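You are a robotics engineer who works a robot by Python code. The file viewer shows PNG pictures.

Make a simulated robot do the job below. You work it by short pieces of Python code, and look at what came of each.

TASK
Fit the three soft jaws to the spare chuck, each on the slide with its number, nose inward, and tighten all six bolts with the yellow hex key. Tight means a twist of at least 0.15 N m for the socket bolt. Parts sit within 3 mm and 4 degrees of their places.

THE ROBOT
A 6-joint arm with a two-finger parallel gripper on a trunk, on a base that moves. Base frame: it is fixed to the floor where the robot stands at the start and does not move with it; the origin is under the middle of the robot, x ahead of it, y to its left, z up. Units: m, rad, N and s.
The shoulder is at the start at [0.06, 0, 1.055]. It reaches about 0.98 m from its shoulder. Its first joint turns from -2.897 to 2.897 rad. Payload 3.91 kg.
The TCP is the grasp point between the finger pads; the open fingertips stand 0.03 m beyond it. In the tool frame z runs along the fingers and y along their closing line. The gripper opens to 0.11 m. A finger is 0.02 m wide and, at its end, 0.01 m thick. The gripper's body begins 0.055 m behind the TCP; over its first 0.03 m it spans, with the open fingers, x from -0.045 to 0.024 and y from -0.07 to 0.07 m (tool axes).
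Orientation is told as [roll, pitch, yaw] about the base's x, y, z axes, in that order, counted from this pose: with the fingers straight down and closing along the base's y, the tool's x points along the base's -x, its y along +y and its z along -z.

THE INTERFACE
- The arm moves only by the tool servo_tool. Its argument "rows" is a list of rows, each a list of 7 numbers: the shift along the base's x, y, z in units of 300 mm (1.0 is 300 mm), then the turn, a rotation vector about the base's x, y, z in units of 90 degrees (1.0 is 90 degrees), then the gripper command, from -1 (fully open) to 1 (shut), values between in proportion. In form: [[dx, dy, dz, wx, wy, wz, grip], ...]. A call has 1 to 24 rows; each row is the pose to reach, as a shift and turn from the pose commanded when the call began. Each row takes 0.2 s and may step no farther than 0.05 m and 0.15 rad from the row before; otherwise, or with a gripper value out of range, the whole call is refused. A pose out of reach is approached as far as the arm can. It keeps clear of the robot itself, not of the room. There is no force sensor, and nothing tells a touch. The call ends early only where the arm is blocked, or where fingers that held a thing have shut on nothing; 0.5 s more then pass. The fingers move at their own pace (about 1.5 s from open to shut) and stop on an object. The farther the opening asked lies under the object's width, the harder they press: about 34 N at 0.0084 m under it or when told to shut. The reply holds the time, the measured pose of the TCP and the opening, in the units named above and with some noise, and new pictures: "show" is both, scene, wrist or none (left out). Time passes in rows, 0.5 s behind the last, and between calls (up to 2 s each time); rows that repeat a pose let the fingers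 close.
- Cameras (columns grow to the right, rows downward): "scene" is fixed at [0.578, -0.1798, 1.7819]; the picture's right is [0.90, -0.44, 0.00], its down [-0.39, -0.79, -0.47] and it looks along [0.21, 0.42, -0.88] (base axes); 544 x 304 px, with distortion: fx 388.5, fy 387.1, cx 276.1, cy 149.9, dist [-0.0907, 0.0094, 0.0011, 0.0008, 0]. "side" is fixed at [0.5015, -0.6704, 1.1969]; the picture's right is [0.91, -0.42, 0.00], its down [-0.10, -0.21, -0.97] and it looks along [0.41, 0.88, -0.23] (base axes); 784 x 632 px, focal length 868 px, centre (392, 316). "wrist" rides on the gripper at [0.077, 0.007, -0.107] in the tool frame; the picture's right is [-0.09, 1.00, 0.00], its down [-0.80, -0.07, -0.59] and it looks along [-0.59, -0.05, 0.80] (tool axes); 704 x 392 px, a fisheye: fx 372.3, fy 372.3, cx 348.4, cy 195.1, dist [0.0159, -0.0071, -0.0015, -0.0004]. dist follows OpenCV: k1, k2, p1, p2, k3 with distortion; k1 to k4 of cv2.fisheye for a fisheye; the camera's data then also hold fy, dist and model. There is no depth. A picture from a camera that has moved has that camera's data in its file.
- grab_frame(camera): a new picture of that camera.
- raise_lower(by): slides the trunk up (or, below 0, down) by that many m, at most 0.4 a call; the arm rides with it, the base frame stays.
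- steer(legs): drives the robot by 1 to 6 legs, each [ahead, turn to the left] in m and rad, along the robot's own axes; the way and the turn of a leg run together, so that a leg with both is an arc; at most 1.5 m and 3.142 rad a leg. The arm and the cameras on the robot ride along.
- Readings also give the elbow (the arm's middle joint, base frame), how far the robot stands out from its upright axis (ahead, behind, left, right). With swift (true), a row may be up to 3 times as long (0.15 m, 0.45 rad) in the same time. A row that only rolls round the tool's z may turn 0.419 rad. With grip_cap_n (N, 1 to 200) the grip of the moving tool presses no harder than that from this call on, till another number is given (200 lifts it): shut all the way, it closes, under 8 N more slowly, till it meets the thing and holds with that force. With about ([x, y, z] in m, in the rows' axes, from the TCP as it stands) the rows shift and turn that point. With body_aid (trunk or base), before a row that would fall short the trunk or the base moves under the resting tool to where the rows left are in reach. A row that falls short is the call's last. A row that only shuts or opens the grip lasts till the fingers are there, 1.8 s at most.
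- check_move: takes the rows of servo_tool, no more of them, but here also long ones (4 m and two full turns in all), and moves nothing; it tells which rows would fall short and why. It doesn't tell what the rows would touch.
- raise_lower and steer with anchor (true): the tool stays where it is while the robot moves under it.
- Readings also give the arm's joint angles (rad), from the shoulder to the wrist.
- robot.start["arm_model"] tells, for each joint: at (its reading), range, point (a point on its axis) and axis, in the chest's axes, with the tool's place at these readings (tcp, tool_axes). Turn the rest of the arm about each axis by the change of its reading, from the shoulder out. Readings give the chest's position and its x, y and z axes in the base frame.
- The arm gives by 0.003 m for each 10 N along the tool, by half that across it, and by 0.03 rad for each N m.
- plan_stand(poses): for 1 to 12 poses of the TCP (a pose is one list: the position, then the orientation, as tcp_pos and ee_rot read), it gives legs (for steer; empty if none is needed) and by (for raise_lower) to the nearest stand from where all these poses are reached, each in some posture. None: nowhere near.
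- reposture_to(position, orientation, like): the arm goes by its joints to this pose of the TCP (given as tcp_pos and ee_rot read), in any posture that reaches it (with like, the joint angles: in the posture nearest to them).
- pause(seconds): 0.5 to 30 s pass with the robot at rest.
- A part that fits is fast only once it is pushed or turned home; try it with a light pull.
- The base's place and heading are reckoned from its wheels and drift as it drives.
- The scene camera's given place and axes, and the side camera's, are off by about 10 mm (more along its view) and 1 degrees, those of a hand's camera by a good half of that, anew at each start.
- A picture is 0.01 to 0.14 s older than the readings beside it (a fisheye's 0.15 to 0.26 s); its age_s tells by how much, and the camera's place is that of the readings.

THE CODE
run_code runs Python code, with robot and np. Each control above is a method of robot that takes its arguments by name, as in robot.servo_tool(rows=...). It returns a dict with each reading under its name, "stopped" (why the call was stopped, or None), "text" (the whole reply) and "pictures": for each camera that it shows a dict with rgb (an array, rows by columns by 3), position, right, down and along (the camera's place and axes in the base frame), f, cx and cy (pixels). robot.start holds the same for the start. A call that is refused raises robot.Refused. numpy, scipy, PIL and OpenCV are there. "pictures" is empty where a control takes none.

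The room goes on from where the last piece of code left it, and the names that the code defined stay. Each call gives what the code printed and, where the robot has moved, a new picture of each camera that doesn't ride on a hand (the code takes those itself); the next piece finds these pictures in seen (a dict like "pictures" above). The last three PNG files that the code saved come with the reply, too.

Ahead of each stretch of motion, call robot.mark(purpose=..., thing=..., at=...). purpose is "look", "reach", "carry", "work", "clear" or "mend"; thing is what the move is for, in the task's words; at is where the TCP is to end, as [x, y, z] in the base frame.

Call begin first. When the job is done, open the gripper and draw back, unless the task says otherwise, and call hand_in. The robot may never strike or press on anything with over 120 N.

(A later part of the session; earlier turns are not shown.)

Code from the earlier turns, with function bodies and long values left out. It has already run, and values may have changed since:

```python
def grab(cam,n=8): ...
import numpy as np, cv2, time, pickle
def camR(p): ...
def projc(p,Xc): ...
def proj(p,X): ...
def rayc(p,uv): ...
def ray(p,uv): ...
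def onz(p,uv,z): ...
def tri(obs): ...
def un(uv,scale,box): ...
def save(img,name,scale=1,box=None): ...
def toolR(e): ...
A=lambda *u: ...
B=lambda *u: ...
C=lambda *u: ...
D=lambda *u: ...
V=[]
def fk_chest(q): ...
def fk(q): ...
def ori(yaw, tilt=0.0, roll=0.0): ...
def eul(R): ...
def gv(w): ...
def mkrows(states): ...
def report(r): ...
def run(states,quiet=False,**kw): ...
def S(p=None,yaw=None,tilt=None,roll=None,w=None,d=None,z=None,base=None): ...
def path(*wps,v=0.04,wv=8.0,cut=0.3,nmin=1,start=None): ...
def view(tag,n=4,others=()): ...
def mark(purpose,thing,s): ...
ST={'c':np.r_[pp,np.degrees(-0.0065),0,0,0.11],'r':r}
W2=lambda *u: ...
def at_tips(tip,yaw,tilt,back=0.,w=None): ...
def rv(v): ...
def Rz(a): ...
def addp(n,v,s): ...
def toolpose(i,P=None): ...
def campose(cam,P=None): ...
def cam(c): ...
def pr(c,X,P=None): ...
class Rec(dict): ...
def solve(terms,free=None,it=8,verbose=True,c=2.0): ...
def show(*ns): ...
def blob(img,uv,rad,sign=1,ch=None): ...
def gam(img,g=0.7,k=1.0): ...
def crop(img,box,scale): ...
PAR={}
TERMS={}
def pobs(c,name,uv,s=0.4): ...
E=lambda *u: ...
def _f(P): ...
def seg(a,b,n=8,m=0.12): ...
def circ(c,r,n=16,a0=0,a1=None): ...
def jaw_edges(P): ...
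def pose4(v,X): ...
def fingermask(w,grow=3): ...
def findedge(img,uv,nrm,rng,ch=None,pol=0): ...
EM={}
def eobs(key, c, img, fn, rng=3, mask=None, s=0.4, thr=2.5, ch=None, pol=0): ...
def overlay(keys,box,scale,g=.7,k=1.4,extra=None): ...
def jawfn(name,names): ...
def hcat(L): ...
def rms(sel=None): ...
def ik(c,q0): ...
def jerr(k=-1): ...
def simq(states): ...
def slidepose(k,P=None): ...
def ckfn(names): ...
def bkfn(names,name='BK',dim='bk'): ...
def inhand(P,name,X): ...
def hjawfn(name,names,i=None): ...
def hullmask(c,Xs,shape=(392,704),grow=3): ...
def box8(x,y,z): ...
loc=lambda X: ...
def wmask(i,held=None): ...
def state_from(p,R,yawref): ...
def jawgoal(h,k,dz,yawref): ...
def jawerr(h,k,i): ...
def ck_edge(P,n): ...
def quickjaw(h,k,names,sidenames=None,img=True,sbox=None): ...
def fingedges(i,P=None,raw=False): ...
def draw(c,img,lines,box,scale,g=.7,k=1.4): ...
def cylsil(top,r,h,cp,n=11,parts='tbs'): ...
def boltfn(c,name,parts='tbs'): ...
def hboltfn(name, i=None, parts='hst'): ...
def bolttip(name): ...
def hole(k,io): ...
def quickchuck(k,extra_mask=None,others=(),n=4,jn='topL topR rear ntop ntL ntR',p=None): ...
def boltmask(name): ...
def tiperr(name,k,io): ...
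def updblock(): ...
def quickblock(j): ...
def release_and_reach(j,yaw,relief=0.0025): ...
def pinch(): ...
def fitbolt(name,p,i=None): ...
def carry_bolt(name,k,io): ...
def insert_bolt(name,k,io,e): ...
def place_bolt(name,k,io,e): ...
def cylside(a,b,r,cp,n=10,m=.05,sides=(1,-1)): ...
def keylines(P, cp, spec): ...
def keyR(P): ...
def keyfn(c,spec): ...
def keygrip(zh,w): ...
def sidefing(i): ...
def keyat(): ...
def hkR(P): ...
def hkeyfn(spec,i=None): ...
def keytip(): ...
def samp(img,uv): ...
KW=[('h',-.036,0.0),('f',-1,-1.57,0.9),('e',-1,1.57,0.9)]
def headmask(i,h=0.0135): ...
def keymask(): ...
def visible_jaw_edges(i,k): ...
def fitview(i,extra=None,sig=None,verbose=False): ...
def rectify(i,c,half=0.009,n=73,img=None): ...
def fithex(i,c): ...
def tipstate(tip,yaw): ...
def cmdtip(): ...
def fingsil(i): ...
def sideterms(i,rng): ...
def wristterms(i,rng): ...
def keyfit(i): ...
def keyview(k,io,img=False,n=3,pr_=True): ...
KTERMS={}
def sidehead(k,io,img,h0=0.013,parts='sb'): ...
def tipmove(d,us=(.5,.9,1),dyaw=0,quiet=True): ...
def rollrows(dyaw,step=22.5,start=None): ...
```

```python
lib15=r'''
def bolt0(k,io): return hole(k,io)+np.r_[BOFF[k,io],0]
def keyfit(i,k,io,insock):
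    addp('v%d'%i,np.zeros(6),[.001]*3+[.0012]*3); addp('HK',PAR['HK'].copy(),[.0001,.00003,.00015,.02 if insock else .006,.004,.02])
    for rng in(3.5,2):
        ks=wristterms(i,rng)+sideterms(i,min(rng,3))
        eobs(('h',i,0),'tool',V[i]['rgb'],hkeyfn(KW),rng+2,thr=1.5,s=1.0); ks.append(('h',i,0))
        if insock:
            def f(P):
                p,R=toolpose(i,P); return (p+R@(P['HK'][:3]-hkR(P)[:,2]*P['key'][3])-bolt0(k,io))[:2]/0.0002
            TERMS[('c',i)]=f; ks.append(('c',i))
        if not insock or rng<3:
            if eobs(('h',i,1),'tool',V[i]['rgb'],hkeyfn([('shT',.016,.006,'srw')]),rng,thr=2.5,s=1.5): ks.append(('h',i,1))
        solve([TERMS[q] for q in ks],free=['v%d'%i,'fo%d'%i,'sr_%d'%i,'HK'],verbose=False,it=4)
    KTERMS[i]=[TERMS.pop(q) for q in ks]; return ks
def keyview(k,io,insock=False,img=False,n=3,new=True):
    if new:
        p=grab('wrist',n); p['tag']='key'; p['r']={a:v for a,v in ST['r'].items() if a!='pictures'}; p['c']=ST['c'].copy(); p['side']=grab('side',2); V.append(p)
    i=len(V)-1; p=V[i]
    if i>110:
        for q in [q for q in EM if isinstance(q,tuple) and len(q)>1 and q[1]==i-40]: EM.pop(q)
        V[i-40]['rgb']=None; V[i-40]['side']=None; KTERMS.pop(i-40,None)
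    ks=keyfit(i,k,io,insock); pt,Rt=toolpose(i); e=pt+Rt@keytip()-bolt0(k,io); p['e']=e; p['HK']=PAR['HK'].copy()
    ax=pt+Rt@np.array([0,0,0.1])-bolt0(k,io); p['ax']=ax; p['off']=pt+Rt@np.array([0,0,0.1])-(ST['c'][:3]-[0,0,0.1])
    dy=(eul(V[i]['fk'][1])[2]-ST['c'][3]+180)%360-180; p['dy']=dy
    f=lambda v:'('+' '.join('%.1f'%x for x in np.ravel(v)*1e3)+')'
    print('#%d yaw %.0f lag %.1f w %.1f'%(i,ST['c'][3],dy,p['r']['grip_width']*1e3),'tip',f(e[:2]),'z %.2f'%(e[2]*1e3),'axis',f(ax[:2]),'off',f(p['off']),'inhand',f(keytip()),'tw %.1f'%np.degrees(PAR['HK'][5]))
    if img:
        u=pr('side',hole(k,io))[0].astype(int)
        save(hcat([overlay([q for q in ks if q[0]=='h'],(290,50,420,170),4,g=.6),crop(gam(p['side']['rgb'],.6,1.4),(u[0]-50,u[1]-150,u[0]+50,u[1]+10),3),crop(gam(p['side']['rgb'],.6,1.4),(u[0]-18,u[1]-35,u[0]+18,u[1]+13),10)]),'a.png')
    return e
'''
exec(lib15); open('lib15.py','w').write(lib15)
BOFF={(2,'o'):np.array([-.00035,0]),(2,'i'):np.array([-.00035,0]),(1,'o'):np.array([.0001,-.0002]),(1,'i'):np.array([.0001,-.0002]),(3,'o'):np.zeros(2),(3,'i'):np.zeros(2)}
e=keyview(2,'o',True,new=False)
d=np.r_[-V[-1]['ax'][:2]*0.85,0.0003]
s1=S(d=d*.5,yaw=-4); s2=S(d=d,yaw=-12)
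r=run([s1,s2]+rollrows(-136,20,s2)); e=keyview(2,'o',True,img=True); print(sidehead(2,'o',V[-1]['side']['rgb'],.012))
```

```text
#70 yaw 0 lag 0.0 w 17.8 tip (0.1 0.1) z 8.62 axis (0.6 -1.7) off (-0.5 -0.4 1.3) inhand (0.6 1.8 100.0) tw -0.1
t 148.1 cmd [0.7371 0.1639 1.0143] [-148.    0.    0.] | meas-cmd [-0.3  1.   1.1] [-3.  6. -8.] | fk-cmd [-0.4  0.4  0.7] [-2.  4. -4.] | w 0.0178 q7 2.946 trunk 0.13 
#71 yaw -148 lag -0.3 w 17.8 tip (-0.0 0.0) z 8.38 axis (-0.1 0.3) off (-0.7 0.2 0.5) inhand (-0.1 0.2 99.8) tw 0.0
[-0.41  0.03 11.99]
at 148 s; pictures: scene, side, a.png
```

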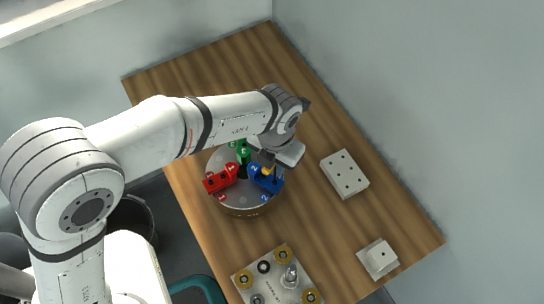

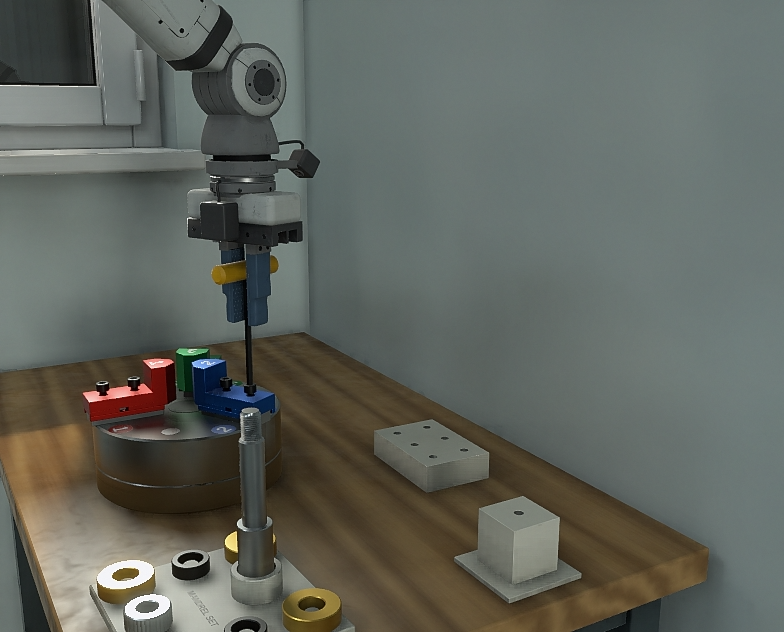

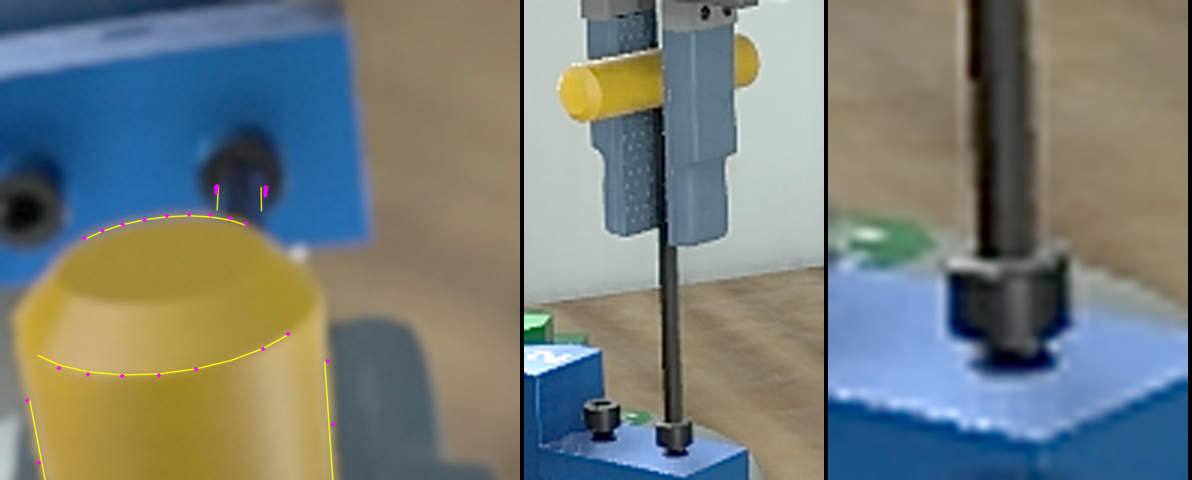

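```python
s1=S(d=[0,0,0.004]); s2=S(d=[0,0,0.0075])
rr=rollrows(305,23.5,s2); s3=S(base=rr[-1],d=[0,0,-0.001])
r=run([s1,s2,S(base=s2,d=[0,0,0.0001])][:2]+rr+[s3]); e=keyview(2,'o',img=True); print(sidehead(2,'o',V[-1]['side']['rgb'],.012))
```

```text
t 152.1 cmd [0.7371 0.1639 1.0208] [157.   0.   0.] | meas-cmd [-0.6  0.4 -0.8] [ 0.  1. -5.] | fk-cmd [-0.5 -0.6 -0.1] [ 0. -1. -3.] | w 0.0178 q7 -2.381 trunk 0.13 
#72 yaw 157 lag -0.2 w 17.8 tip (-0.6 -2.0) z 13.74 axis (0.2 -0.7) off (-0.4 -0.8 -0.6) inhand (-0.2 1.5 99.8) tw 0.0
[-0.47  0.03 11.99]
at 152 s; pictures: scene, side, a.png
```

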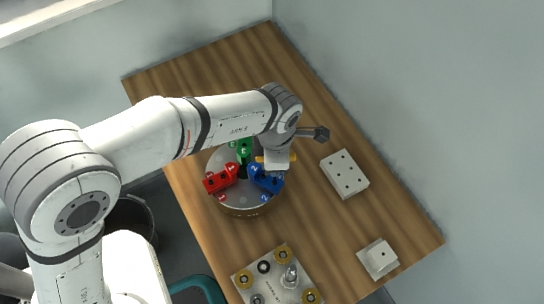

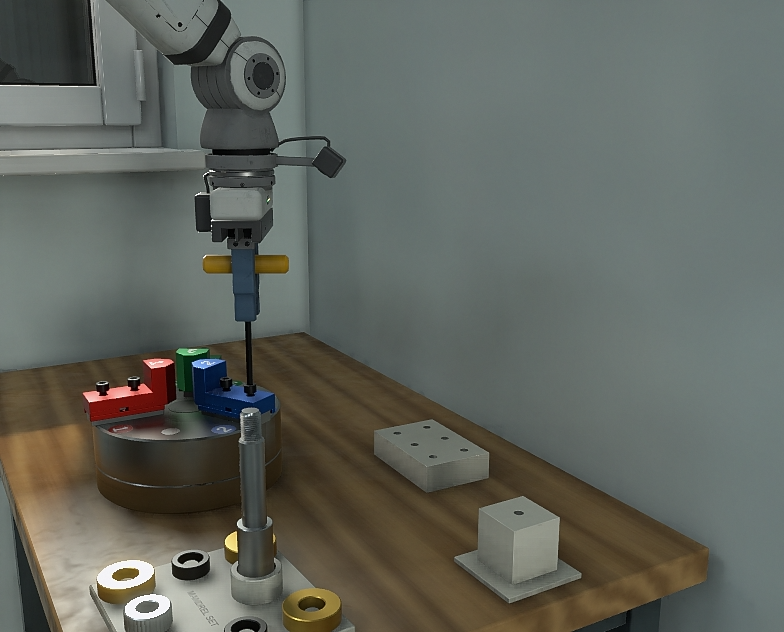

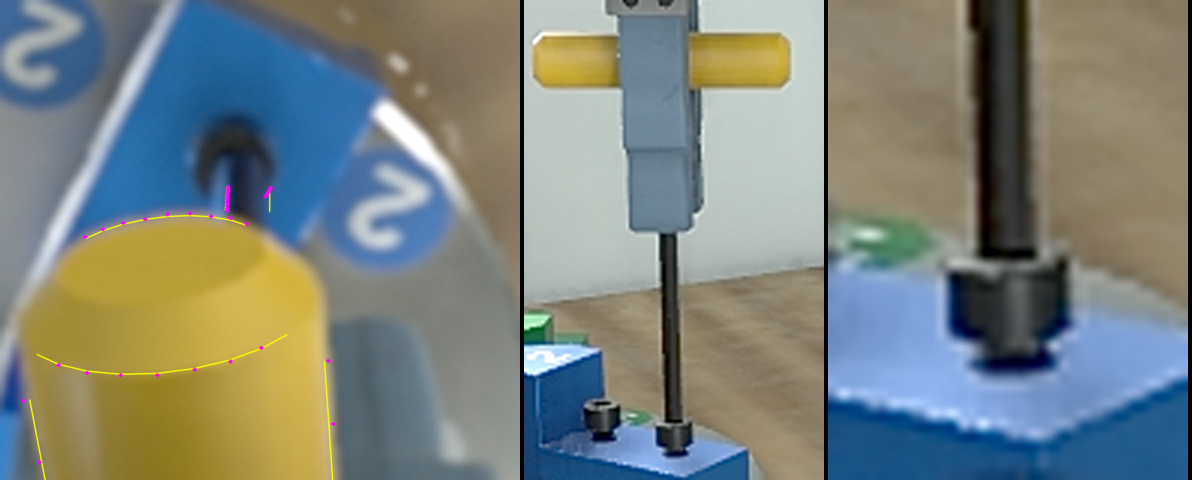

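```python
lib15=lib15.replace("if not insock or rng<3:","if False:").replace(".02 if insock else .006",".02 if insock else .002"); exec(lib15); open('lib15.py','w').write(lib15)
PAR['HK']=V[71]['HK'].copy(); e=keyview(2,'o',new=False)
d=-e[:2]*0.85
r=run([S(d=[d[0]*u,d[1]*u,z],yaw=ST['c'][3]+a) for u,z,a in((.8,-.0004,0),(1,-.0012,-1),(1,-.0026,-2),(1,-.004,-3),(1,-.0046,-4))],quiet=True); e=keyview(2,'o')
```

```text
#72 yaw 157 lag -0.2 w 17.8 tip (-0.3 -0.8) z 13.74 axis (0.2 -0.7) off (-0.4 -0.8 -0.6) inhand (-0.3 0.3 99.8) tw 0.0
#73 yaw 153 lag 0.1 w 17.8 tip (-0.1 0.2) z 8.51 axis (0.3 0.3) off (-0.5 -0.5 -1.3) inhand (-0.3 0.3 99.7) tw 0.0
at 154 s; pictures: scene, side
```

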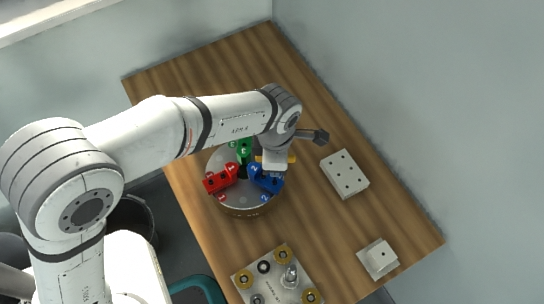

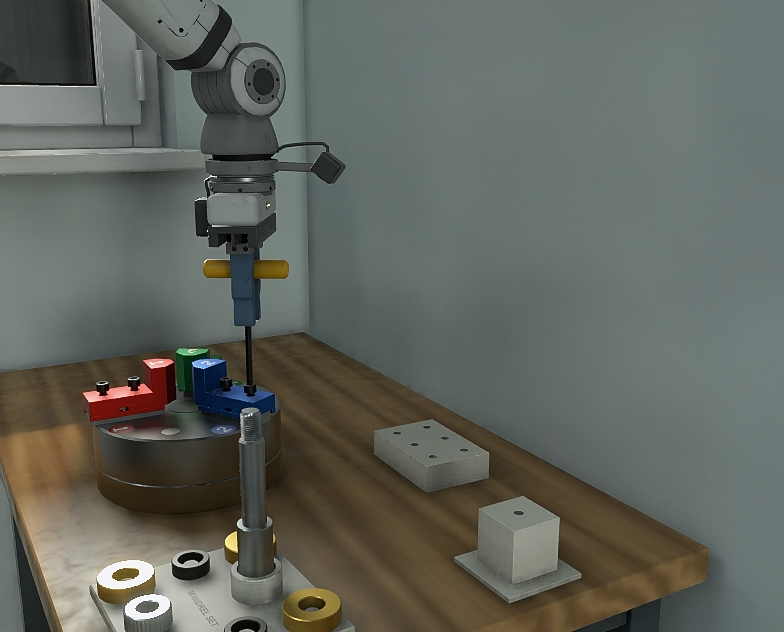

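```python
lib16=r'''
PITCH=1.25
def Hnow(b): return BS[b]['H0']-BS[b]['turn']/360*PITCH
def zcmd(b,h): return hole(*b)[2]+h*1e-3+keytip()[2]-OFFZ[0]
def yawlim():
    q7=ST['r']['joint angles'][6]; y=ST['c'][3]; return y-np.degrees(2.95-q7),y+np.degrees(2.95+q7)
def headinfo(b):
    if b[0]!=3:
        h=sidehead(*b,V[-1]['side']['rgb'],Hnow(b)*1e-3); print('   turned %.0f, head expected %.2f seen %.2f (x %.2f)'%(BS[b]['turn'],Hnow(b),h[2],h[0]))
    else: print('   turned %.0f, head expected %.2f'%(BS[b]['turn'],Hnow(b)))
def stroke(b,ang,img=False,step=23.5):
    ax=V[-1]['ax']; d=-ax[:2]*0.6; BS[b]['turn']+=ang
    s2=S(d=[d[0],d[1],0],yaw=ST['c'][3]-min(8,ang/2)); s2[2]=zcmd(b,Hnow(b)-3.9-0.5)
    r=run([s2]+rollrows(-(ang-min(8,ang/2)),step,s2),quiet=True); e=keyview(*b,True,img=img); headinfo(b)
    assert r['stopped'] is None
    return e
def insert(b,e,dy=4):
    d=-e[:2]*0.85; assert np.abs(d).max()<0.002; z0=Hnow(b)*1e-3-e[2]
    r=run([S(d=[d[0]*u,d[1]*u,z],yaw=ST['c'][3]-a*dy) for u,z,a in((.85,z0*.3,0),(1,z0*.75,.2),(1,z0-.0008,.5),(1,z0-.0022,.8),(1,z0-.003,1))],quiet=True); e=keyview(*b)
    return e[2]*1e3<Hnow(b)-1.6
def rewind(b,n=5):
    s2=S(z=zcmd(b,Hnow(b)+2.8)); s1=(ST['c']+s2)/2
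    rr=rollrows(60*n+5,23.5,s2); s3=S(base=rr[-1],d=[0,0,-0.001])
    r=run([s1,s2]+rr+[s3],quiet=True); e=keyview(*b); assert r['stopped'] is None
    ok=insert(b,e); BS[b]['turn']-=1
    assert ok,'key did not enter'
'''
exec(lib16); open('lib16.py','w').write(lib16)
OFFZ=[-0.0006]; b=(2,'o'); BS={b:{'H0':12.98,'turn':297}}
stroke(b,301)
for n in range(2):
    rewind(b); stroke(b,301,img=(n==1))
```

```text
#74 yaw -148 lag 0.1 w 17.8 tip (-0.2 0.0) z 7.35 axis (-0.1 -0.2) off (-0.7 -0.8 0.1) inhand (0.0 -0.3 99.6) tw 0.1
   turned 598, head expected 10.90 seen 11.00 (x -0.44)
#75 yaw 157 lag -0.1 w 17.8 tip (0.3 1.9) z 12.75 axis (0.7 1.5) off (0.0 0.9 -0.5) inhand (-0.5 -0.2 99.6) tw 0.1
#76 yaw 153 lag 0.0 w 17.8 tip (0.0 0.5) z 7.91 axis (0.4 0.2) off (-0.0 1.2 -0.4) inhand (-0.5 -0.2 99.7) tw 0.0
#77 yaw -148 lag -0.3 w 17.8 tip (-0.1 -0.0) z 6.49 axis (-0.5 -0.1) off (-0.7 1.1 0.4) inhand (0.3 0.1 99.7) tw -0.0
   turned 898, head expected 9.86 seen 9.24 (x -0.42)
#78 yaw 157 lag -0.2 w 17.8 tip (0.5 -0.5) z 11.41 axis (0.6 -0.3) off (0.4 0.9 -0.8) inhand (0.1 0.2 99.7) tw -0.0
#79 yaw 153 lag -0.1 w 17.8 tip (-0.1 -0.2) z 7.10 axis (-0.2 0.1) off (0.1 0.9 -0.5) inhand (0.2 0.2 99.8) tw 0.0
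#80 yaw -148 lag -0.0 w 17.8 tip (-0.2 0.0) z 5.30 axis (-0.7 -0.0) off (-0.5 0.8 0.2) inhand (0.4 0.2 99.7) tw 0.0
   turned 1198, head expected 8.82 seen 8.76 (x -0.39)
at 175 s; pictures: scene, side, a.png
```

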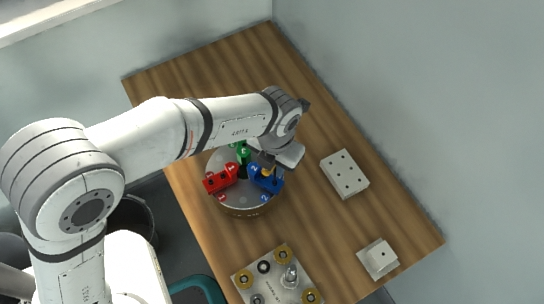

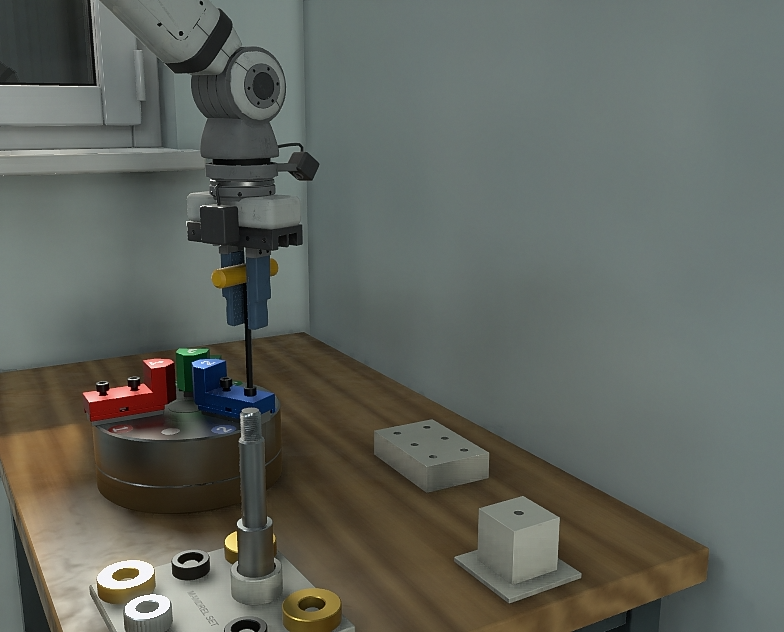

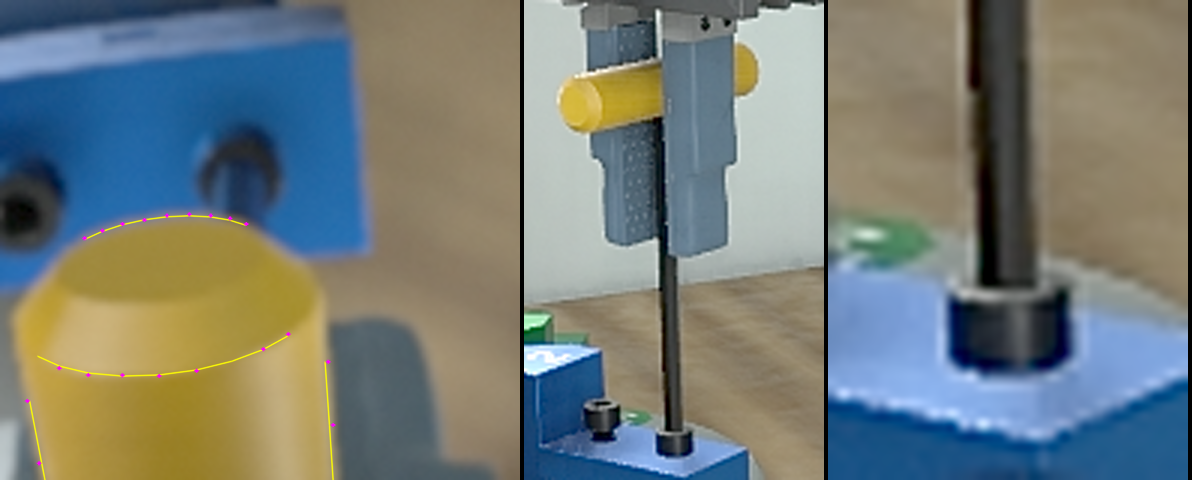

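```python
lib17=r'''
def twist():
    p=grab('wrist',2); addp('HK',PAR['HK'].copy(),[.00005,.00002,.0001,.0005,.002,.1])
    for rng in(12,4,2):
        eobs(('q','h'),'tool',p['rgb'],hkeyfn(KW),rng,thr=1.5,s=1.0,ch=[.5,.3,-.8]); solve([TERMS.pop(('q','h'))],free=['HK'],verbose=False,it=5)
    return np.degrees(PAR['HK'][5])
def snug(b,step,nmax,stop=0.5):
    hk=PAR['HK'].copy(); t0=BS[b].setdefault('tw0',twist()); out=[]
    for n in range(nmax):
        if ST['c'][3]-step<yawlim()[0]-1: print('end of range'); break
        r=run([S(yaw=ST['c'][3]-step)],quiet=True); BS[b]['turn']+=step
        tw=twist()-t0; lag=(eul(fk(r['joint angles'])[1])[2]-ST['c'][3]+180)%360-180
        out.append('%.0f: lag %.1f tw %.2f w %.1f'%(BS[b]['turn'],lag,tw,r['grip_width']*1e3))
        if abs(tw)>stop or lag>0.4+stop*.6 or r['grip_width']>0.0185 or r['stopped']: break
    print(' | '.join(out)); hk[5]=PAR['HK'][5]; PAR['HK']=hk
    return lag,tw
'''
exec(lib17); open('lib17.py','w').write(lib17)
rewind(b); stroke(b,120,step=18)
snug(b,10,17)
```

```text
#81 yaw 157 lag -0.1 w 17.8 tip (-0.8 -0.7) z 10.74 axis (-0.8 -0.5) off (-0.6 0.3 -0.4) inhand (0.0 0.2 99.8) tw -0.0
#82 yaw 153 lag -0.0 w 17.8 tip (-0.0 0.0) z 6.10 axis (-0.1 0.3) off (-0.6 0.5 -0.1) inhand (0.2 0.2 99.8) tw 0.1
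#83 yaw 33 lag -0.2 w 17.8 tip (-0.4 0.0) z 5.10 axis (-0.0 -0.4) off (-0.6 -0.0 0.6) inhand (0.1 0.6 99.9) tw -0.1
   turned 1317, head expected 8.41 seen 8.33 (x -0.40)
1327: lag 0.1 tw -0.01 w 17.8 | 1337: lag 0.0 tw 0.02 w 17.8 | 1347: lag 0.0 tw 0.03 w 17.8 | 1357: lag -0.0 tw -0.11 w 17.8 | 1367: lag 0.1 tw -0.10 w 17.8 | 1377: lag 0.2 tw -0.12 w 17.8 | 1387: lag 0.1 tw -0.09 w 17.8 | 1397: lag 0.1 tw -0.07 w 17.8 | 1407: lag 0.0 tw -0.06 w 17.8 | 1417: lag 0.1 tw -0.07 w 17.8 | 1427: lag 0.1 tw -0.13 w 17.8 | 1437: lag 0.2 tw -0.11 w 17.8 | 1447: lag 0.3 tw -0.05 w 17.8 | 1457: lag 0.5 tw -0.25 w 17.8 | 1467: lag 1.1 tw -0.40 w 17.8
at 191 s; pictures: scene, side
```

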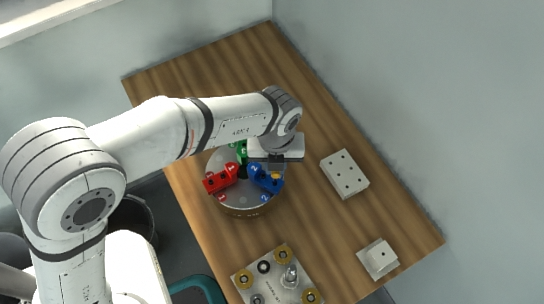

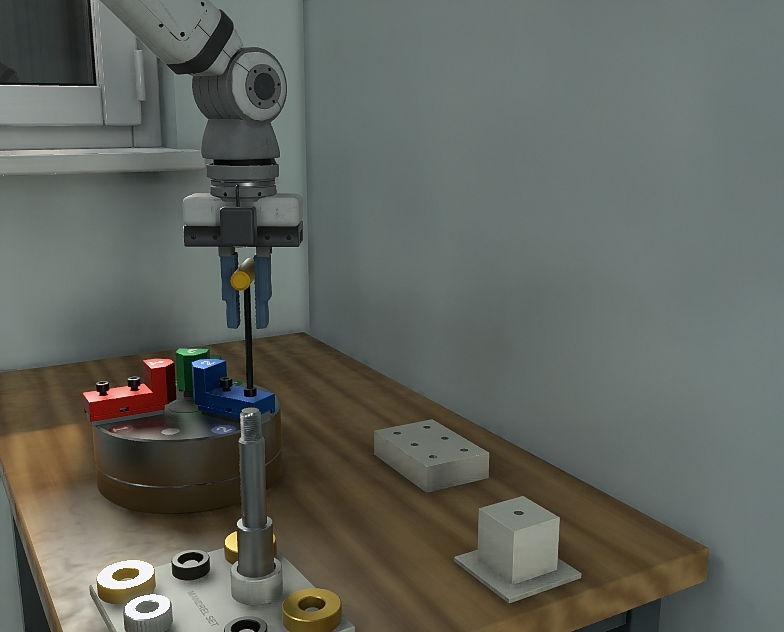

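```python
snug(b,3,1); print(jerr()); print([round(float(jerr(-k)[6]),1) for k in range(8,0,-1)]); e=keyview(*b,True,img=True); headinfo(b)
```

```text
1470: lag 1.0 tw -0.65 w 17.8
[ -0.2  -0.7   0.    0.   -3.2   2.1 -15.6]
[0.0, -8.5, -14.1, -6.6, -9.1, -8.7, -17.2, -15.6]
#84 yaw -120 lag 1.0 w 17.8 tip (0.0 -0.0) z 4.99 axis (-0.1 -1.0) off (-0.7 -0.6 0.4) inhand (0.9 -0.3 99.8) tw -0.5
   turned 1470, head expected 7.88 seen 8.21 (x -0.34)
at 191 s; pictures: scene, side, a.png
```

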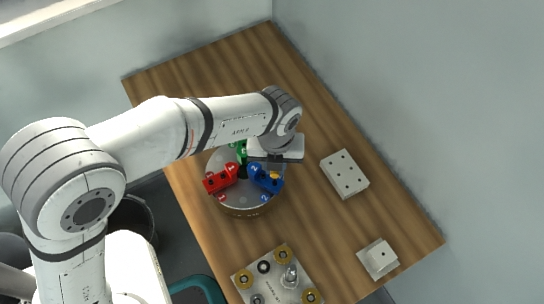

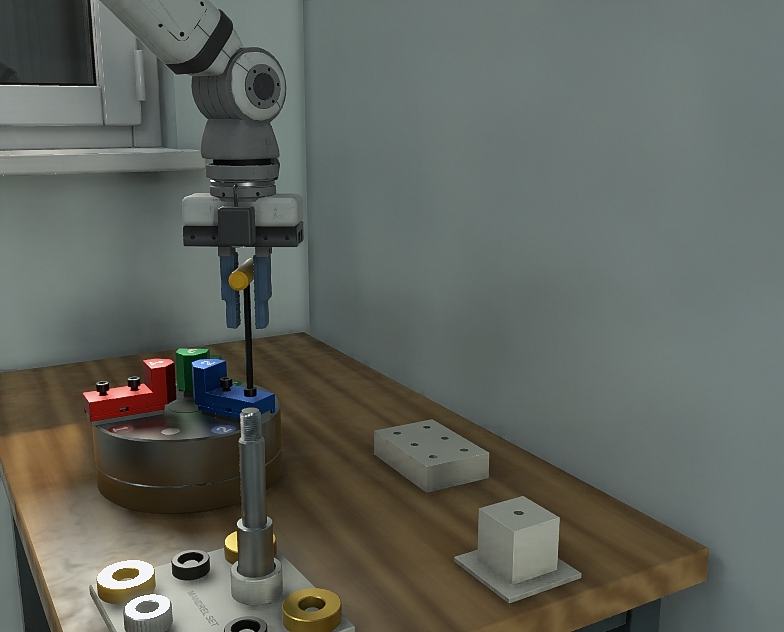

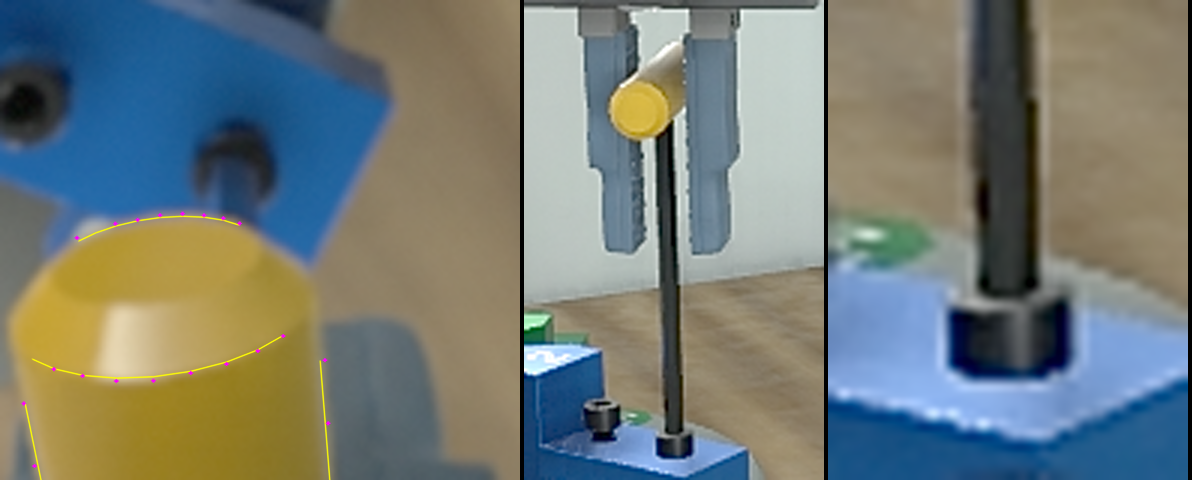

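```python
snug(b,6,1); print(jerr(), ST['r']['ee_rot'], np.radians(ST['c'][3])); e=keyview(*b,True); headinfo(b)
```

```text
1476: lag 1.2 tw -0.75 w 17.8
[ -2.2  -0.7   0.    0.   -3.2   2.1 -16.3] [-0.001, -0.003, -2.178] -2.199114857512855
#85 yaw -126 lag 1.2 w 17.8 tip (0.2 0.1) z 5.78 axis (-0.1 -0.7) off (-0.7 -0.3 1.0) inhand (0.8 -0.2 99.6) tw -0.7
   turned 1476, head expected 7.86 seen 8.20 (x -0.31)
at 192 s; pictures: scene, side
```

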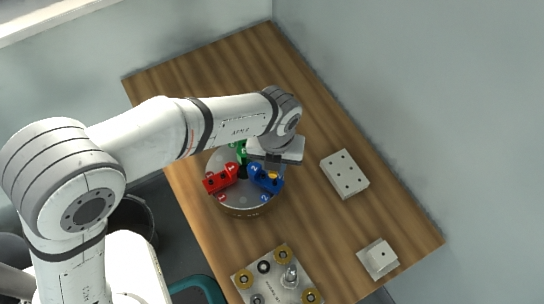

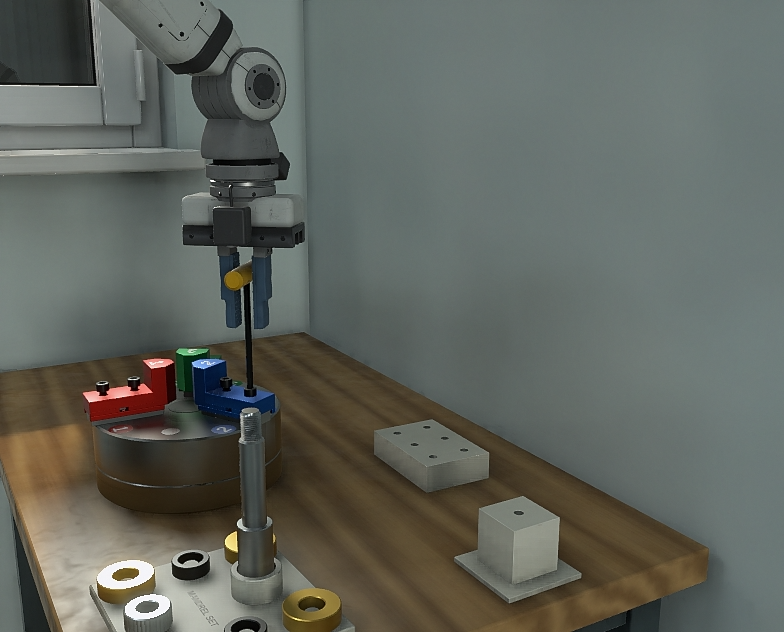

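```python
def lagnow(): return (eul(fk(ST['r']['joint angles'])[1])[2]-ST['c'][3]+180)%360-180
def ease(first=5,step=4,n=5):
    out=[]
    for j in range(n):
        run([S(yaw=ST['c'][3]+(first if j==0 else step))],quiet=True); l=lagnow(); out.append(round(l,2))
        if l<0.25: break
    print('ease',out)
ease(); e=keyview(*b,True)
```

```text
ease [np.float64(-0.05)]
#86 yaw -121 lag -0.1 w 17.8 tip (0.2 0.1) z 5.16 axis (0.3 -0.4) off (-0.3 -0.0 0.3) inhand (0.4 -0.4 99.5) tw -0.6
at 192 s; pictures: scene, side
```

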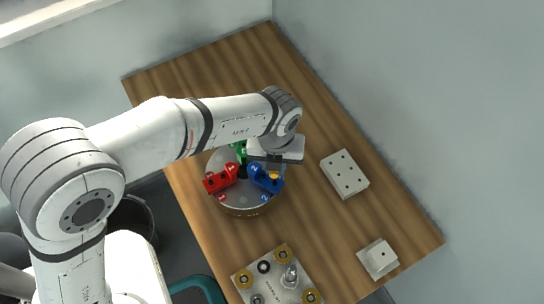

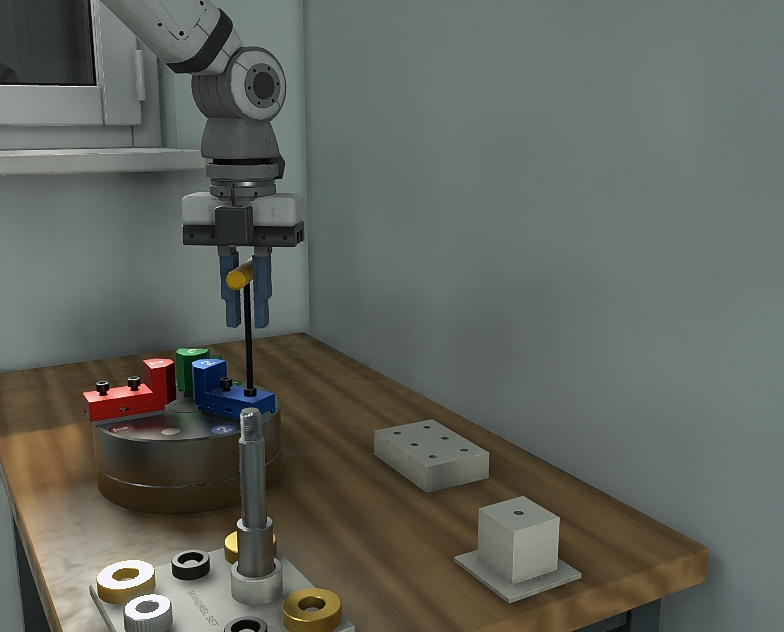

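```python
lib18=r'''
def hexes(b,idx,h=.013):
    out=[];Ds=[]
    for i in idx:
        if V[i]['rgb'] is None: continue
        c=bolt0(*b)+[0,0,h]; u=pr(i,c)[0].round().astype(int)
        if not(12<u[1]<380 and 12<u[0]<690): continue
        M=cv2.dilate((wmask(i)|keymask()).astype(np.uint8),np.ones((11,11)))
        if M[u[1],u[0]]: continue
        x,ratio,Dm=fithex(i,c); out.append((i,round(np.degrees(x[2])%60),round(float(ratio),2),x[:2].round(1).tolist())); Ds.append(cv2.resize(Dm,(130,130),interpolation=cv2.INTER_AREA))
    print(b,out); return Ds
def nextbolt(b,flat,ztop,off=(-0.0004,0.0002)):
    BS[b]={'H0':13.0,'turn':0}; t=bolt0(*b)
    g=S(p=[t[0]-off[0],t[1]-off[1],zcmd(b,13+3.0)])
    q=ik(S(base=g,yaw=0),np.r_[ST['r']['joint angles'][:6],0.4]); ymax=np.degrees(2.95+q[6]); yaw=flat+2+60*np.floor((ymax-flat-2)/60)
    g[:2]-=(ori(yaw)@keytip())[:2]
    mark('carry','yellow hex key',S(base=g,d=[0,0,-0.007]))
    s1=S(d=[0,0,0.004]); s2=S(d=[0,0,0.010]); y0=ST['c'][3]; zt=zcmd(b,ztop); dist=np.linalg.norm(g[:2]-s2[:2])
    if dist<0.04: st=[S(z=zt,yaw=y0+4),S(p=s2[:2]*.7+g[:2]*.3,z=zt+.001,yaw=y0+12),S(p=s2[:2]*.25+g[:2]*.75,z=zt+.001,yaw=y0+20),S(base=g,d=[0,0,0.0015],yaw=y0+28)]
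    else:
        st=path(S(z=zt+.004),S(base=g,z=zt+.004),S(base=g,d=[0,0,0.0015]),start=s2,v=0.025,cut=0.3)[:-1]
        st=[S(base=s,yaw=y0+8.3*(j+1)) for j,s in enumerate(st)]; st[-1][:3]=g[:3]+[0,0,0.0015]
    rr=rollrows(yaw-st[-1][3],23.5,st[-1]); al=[s1,s2]+st+rr+[S(base=rr[-1],d=[0,0,-0.002])]; print('rows',len(al),'yaw',yaw,'max %.0f'%ymax)
    r=run(al,quiet=True); e=keyview(*b,img=True); return e
'''
exec(lib18); open('lib18.py','w').write(lib18)
Ds=hexes((2,'i'),[70,71,74,77,80,83,84,86]); save(hcat(Ds),'b.png')
b=(2,'i'); e=nextbolt(b,36,18)
```

```text
(2, 'i') [(70, 1, 1.01, [1.6, 0.8]), (71, 47, 1.07, [-0.1, -0.3]), (74, 46, 1.17, [-0.2, -0.5]), (77, 48, 1.1, [0.1, -0.3]), (80, 47, 1.07, [0.1, -0.3]), (83, 28, 1.16, [-1.7, 0.0]), (84, 37, 1.14, [0.6, -0.5]), (86, 48, 1.12, [0.4, -0.4])]
rows 20 yaw 158.0 max 193
#87 yaw 158 lag 0.0 w 17.8 tip (0.5 -0.4) z 15.18 axis (-0.1 -0.6) off (0.1 -0.2 -0.8) inhand (0.5 -0.4 99.6) tw -0.5
at 197 s; pictures: scene, side, b.png, a.png
```

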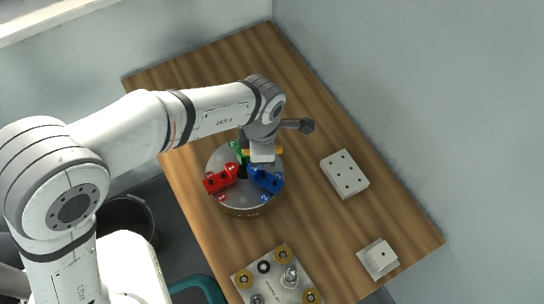

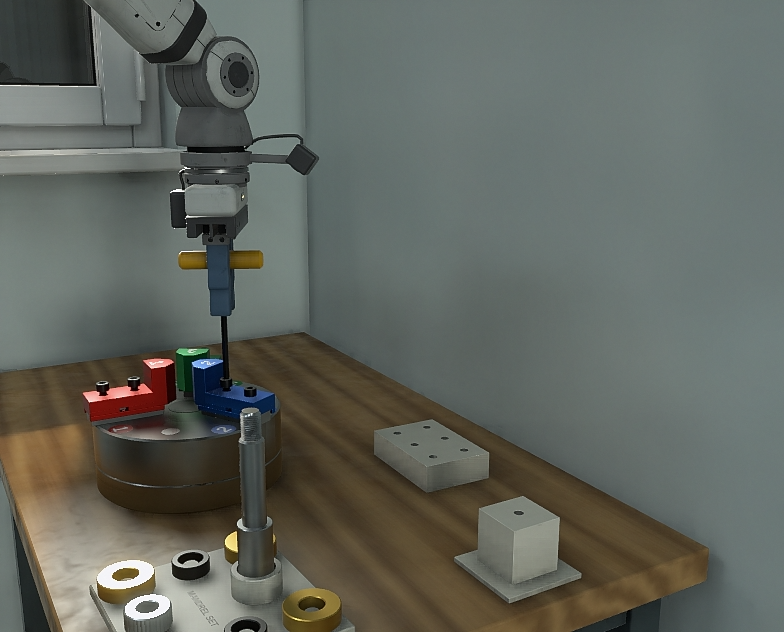

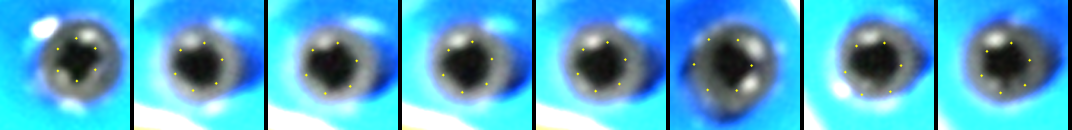

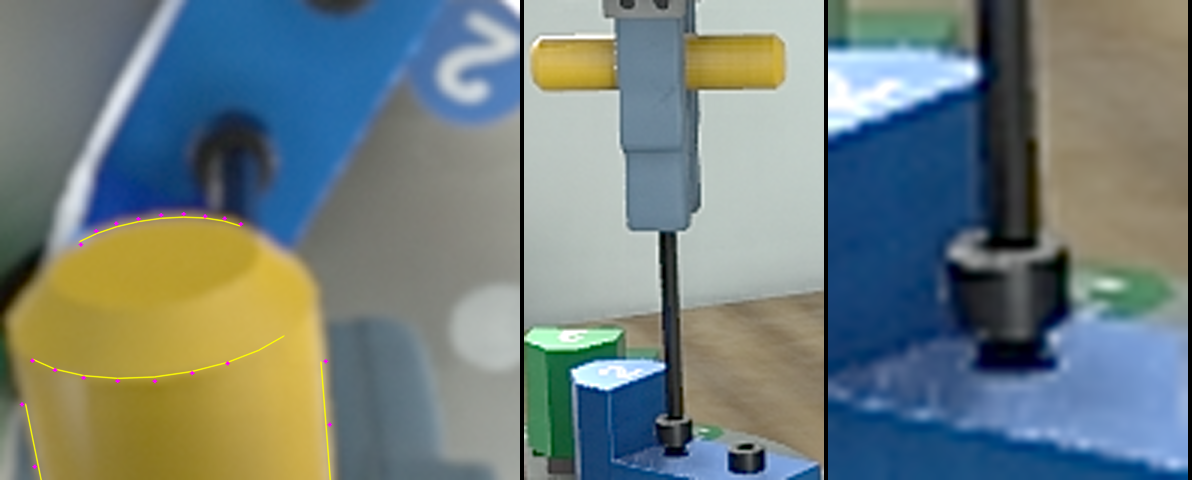

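```python
mark('work','socket bolt, with the yellow hex key',S(z=zcmd(b,4.3)))
ok=insert(b,e,5); print(ok)
```

```text
#88 yaw 153 lag 0.1 w 17.8 tip (0.0 -0.1) z 10.32 axis (-0.8 -0.1) off (-0.2 -0.0 -0.3) inhand (0.7 -0.3 99.8) tw -0.5
True
at 198 s; pictures: scene, side
```

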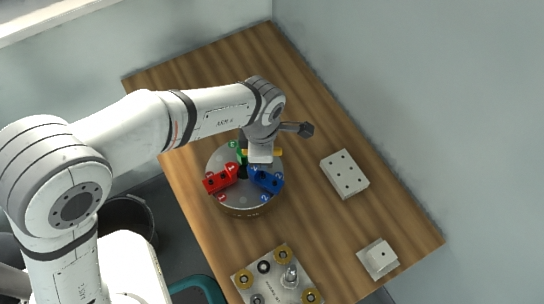

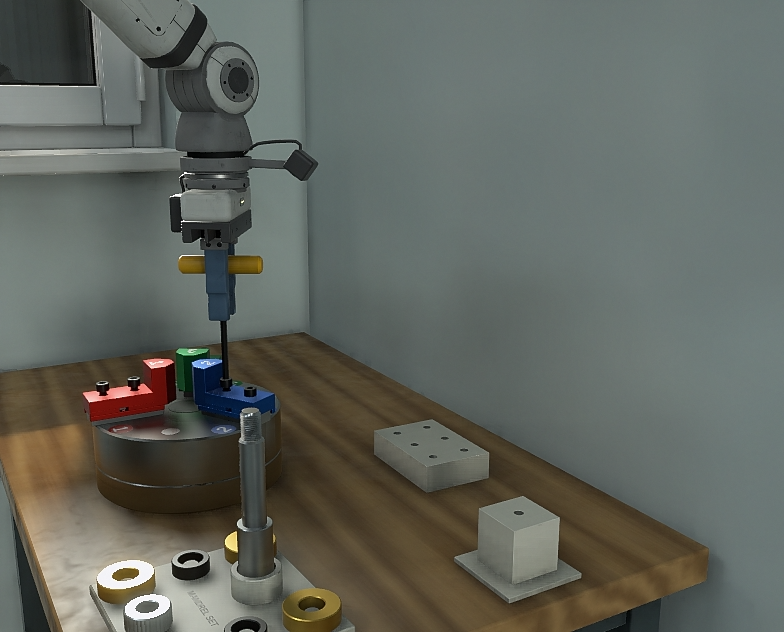

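```python
def rundown(b):
    a=np.floor(ST['c'][3]-yawlim()[0]); stroke(b,a)
    while BS[b]['turn']<1100:
        rewind(b); stroke(b,301)
    rewind(b)
rundown(b)
```

```text
#89 yaw -144 lag -0.2 w 17.8 tip (0.0 0.2) z 8.25 axis (-0.0 0.0) off (0.1 0.1 -0.0) inhand (0.1 -0.1 99.7) tw -0.2
   turned 297, head expected 11.97 seen 11.78 (x -0.27)
#90 yaw 161 lag 0.2 w 17.8 tip (-0.7 -0.3) z 13.00 axis (-0.9 -0.3) off (-0.7 -0.3 -1.3) inhand (0.2 -0.1 99.8) tw -0.2
#91 yaw 157 lag -0.1 w 17.8 tip (0.0 0.1) z 9.12 axis (-0.3 0.2) off (-0.7 -0.0 -1.0) inhand (0.3 -0.1 99.9) tw -0.2
#92 yaw -144 lag -0.1 w 17.8 tip (-0.0 0.1) z 7.65 axis (0.3 -0.4) off (-0.3 -0.6 0.4) inhand (0.0 -0.7 99.7) tw -0.2
   turned 597, head expected 10.93 seen 10.92 (x -0.37)
#93 yaw 161 lag -0.1 w 17.8 tip (1.1 0.3) z 12.87 axis (0.6 -0.2) off (-0.0 -0.4 -0.3) inhand (0.3 -0.6 99.9) tw -0.2
#94 yaw 157 lag 0.0 w 17.8 tip (0.2 0.6) z 8.12 axis (-0.1 0.0) off (0.2 0.2 0.1) inhand (0.1 -0.6 100.1) tw -0.3
#95 yaw -144 lag 0.1 w 17.8 tip (0.0 0.1) z 6.72 axis (0.2 0.1) off (0.4 0.2 0.6) inhand (-0.1 -0.2 100.0) tw -0.1
   turned 897, head expected 9.89 seen 9.00 (x -0.23)
#96 yaw 161 lag -0.1 w 17.8 tip (-0.2 0.4) z 11.79 axis (0.0 0.2) off (0.2 0.3 -0.4) inhand (-0.3 -0.2 100.1) tw -0.1
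#97 yaw 157 lag 0.0 w 17.8 tip (0.1 -0.1) z 7.22 axis (0.1 -0.2) off (0.1 0.3 -0.0) inhand (-0.1 -0.1 100.2) tw -0.2
#98 yaw -144 lag -0.1 w 17.8 tip (0.0 0.1) z 5.30 axis (0.3 0.3) off (0.4 0.7 0.1) inhand (-0.3 0.0 100.0) tw -0.1
   turned 1197, head expected 8.84 seen 8.64 (x -0.15)
#99 yaw 161 lag -0.0 w 17.8 tip (-0.0 -0.7) z 10.64 axis (0.3 -0.7) off (0.4 -0.4 -0.6) inhand (-0.4 0.1 100.0) tw -0.2
#100 yaw 157 lag -0.2 w 17.8 tip (-0.0 -0.0) z 6.84 axis (0.2 -0.0) off (0.2 -0.2 0.5) inhand (-0.2 0.1 100.1) tw -0.2
at 233 s; pictures: scene, side
```

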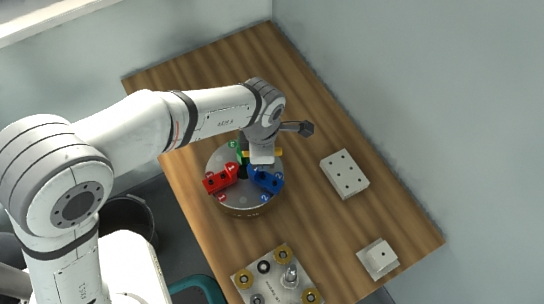

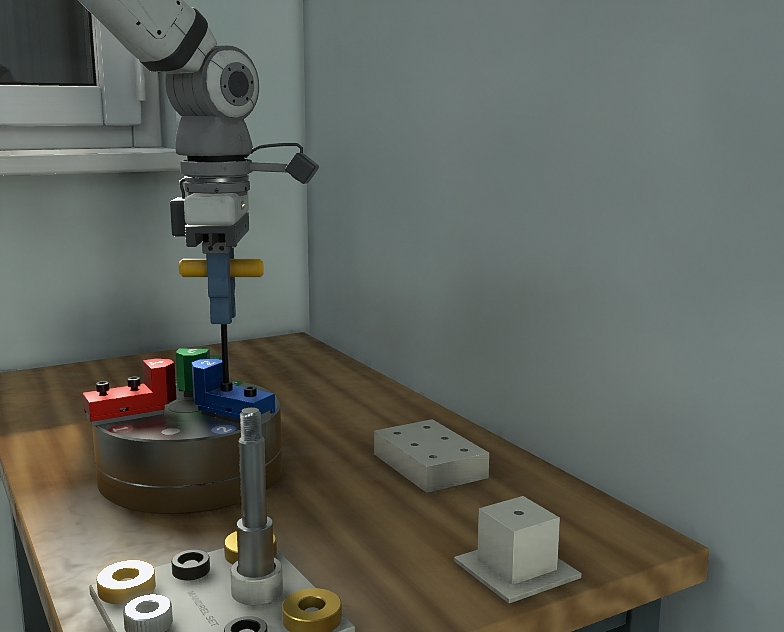

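```python
lib19=r'''
def lagnow():
    r=ST['r']; a=(eul(fk(r['joint angles'])[1])[2]-ST['c'][3]+180)%360-180; c=(np.degrees(r['ee_rot'][2])-ST['c'][3]+180)%360-180
    return float(0.6*a+0.4*c)
def snug(b,target=0.95,nmax=10,step0=14):
    hk=PAR['HK'].copy(); t0=BS[b].setdefault('tw0',twist()); out=[]; lag=lagnow(); ok=False
    for n in range(nmax):
        step=step0 if lag<0.35 else 9 if lag<0.7 else 5
        if ST['c'][3]-step<yawlim()[0]-2: print('end of range'); break
        r=run([S(yaw=ST['c'][3]-step)],quiet=True); BS[b]['turn']+=step
        tw=twist()-t0; lag=lagnow()
        out.append('%.0f: lag %.2f tw %.2f w %.1f'%(BS[b]['turn'],lag,tw,r['grip_width']*1e3))
        ok=lag>target
        if abs(tw)>1.2 or ok or r['grip_width']>0.0185 or r['stopped']: break
    print(' | '.join(out)); hk[5]=PAR['HK'][5]; PAR['HK']=hk; BS[b]['log']=out
    keyview(*b,True); headinfo(b)
    return ok
def ease(first=4,step=2,n=4):
    out=[]
    for j in range(n):
        run([S(yaw=ST['c'][3]+(first if j==0 else step))],quiet=True); l=lagnow(); out.append(round(l,2))
        if l<0.3: break
    print('ease',out)
'''
exec(lib19); open('lib19.py','w').write(lib19)
stroke(b,1395-BS[b]['turn'],step=20); ok=snug(b); print(ok)
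```

```text
#101 yaw -42 lag 0.0 w 17.8 tip (-0.0 0.0) z 4.20 axis (-0.2 0.5) off (-0.0 0.2 -0.3) inhand (-0.4 -0.2 99.9) tw -0.2
   turned 1395, head expected 8.16 seen 8.07 (x -0.28)
1409: lag -0.01 tw -0.06 w 17.8 | 1423: lag -0.08 tw 0.06 w 17.8 | 1437: lag 0.16 tw 0.03 w 17.8 | 1451: lag 0.01 tw -0.03 w 17.8 | 1465: lag 0.69 tw -0.34 w 17.8 | 1474: lag 1.03 tw -0.41 w 17.8
#102 yaw -121 lag 1.0 w 17.8 tip (0.3 0.1) z 5.19 axis (-0.8 1.0) off (-0.6 0.8 0.7) inhand (-0.2 1.4 99.9) tw -0.5
   turned 1474, head expected 7.88 seen 8.02 (x -0.22)
True
at 240 s; pictures: scene, side
```

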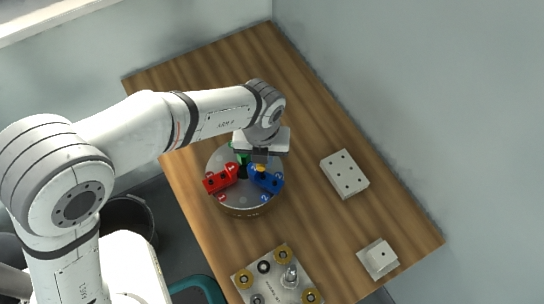

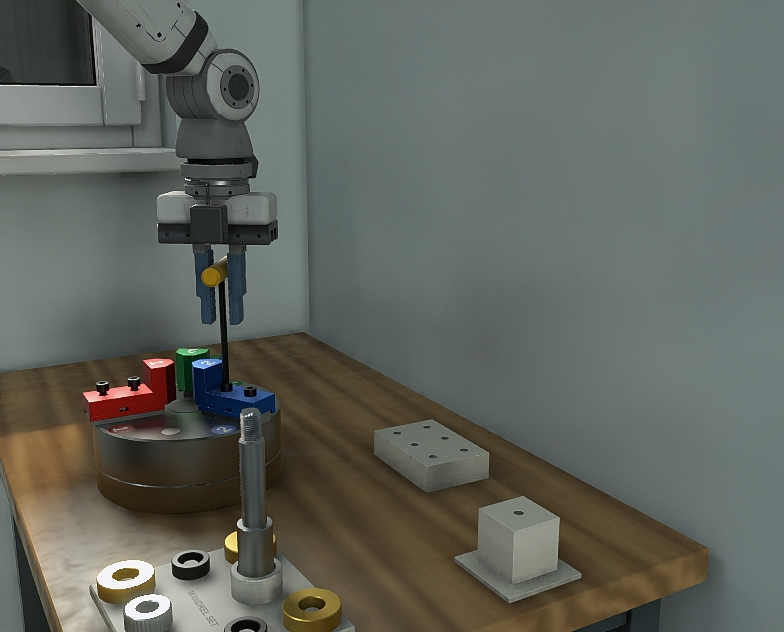

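```python
ease(); keyview(*b,True)
b=(1,'i'); e=nextbolt(b,35,42,off=(-0.0009,0.0002))
```

```text
ease [0.13]
#103 yaw -117 lag 0.1 w 17.8 tip (0.2 0.1) z 4.70 axis (-0.4 0.8) off (-0.2 0.6 0.0) inhand (-0.4 0.8 99.8) tw -0.5
rows 23 yaw 157.0 max 204
#104 yaw 157 lag -0.1 w 17.8 tip (0.9 -0.2) z 15.47 axis (1.0 0.5) off (-0.6 0.1 -0.4) inhand (0.2 0.7 100.0) tw -0.2
at 245 s; pictures: scene, side, a.png
```

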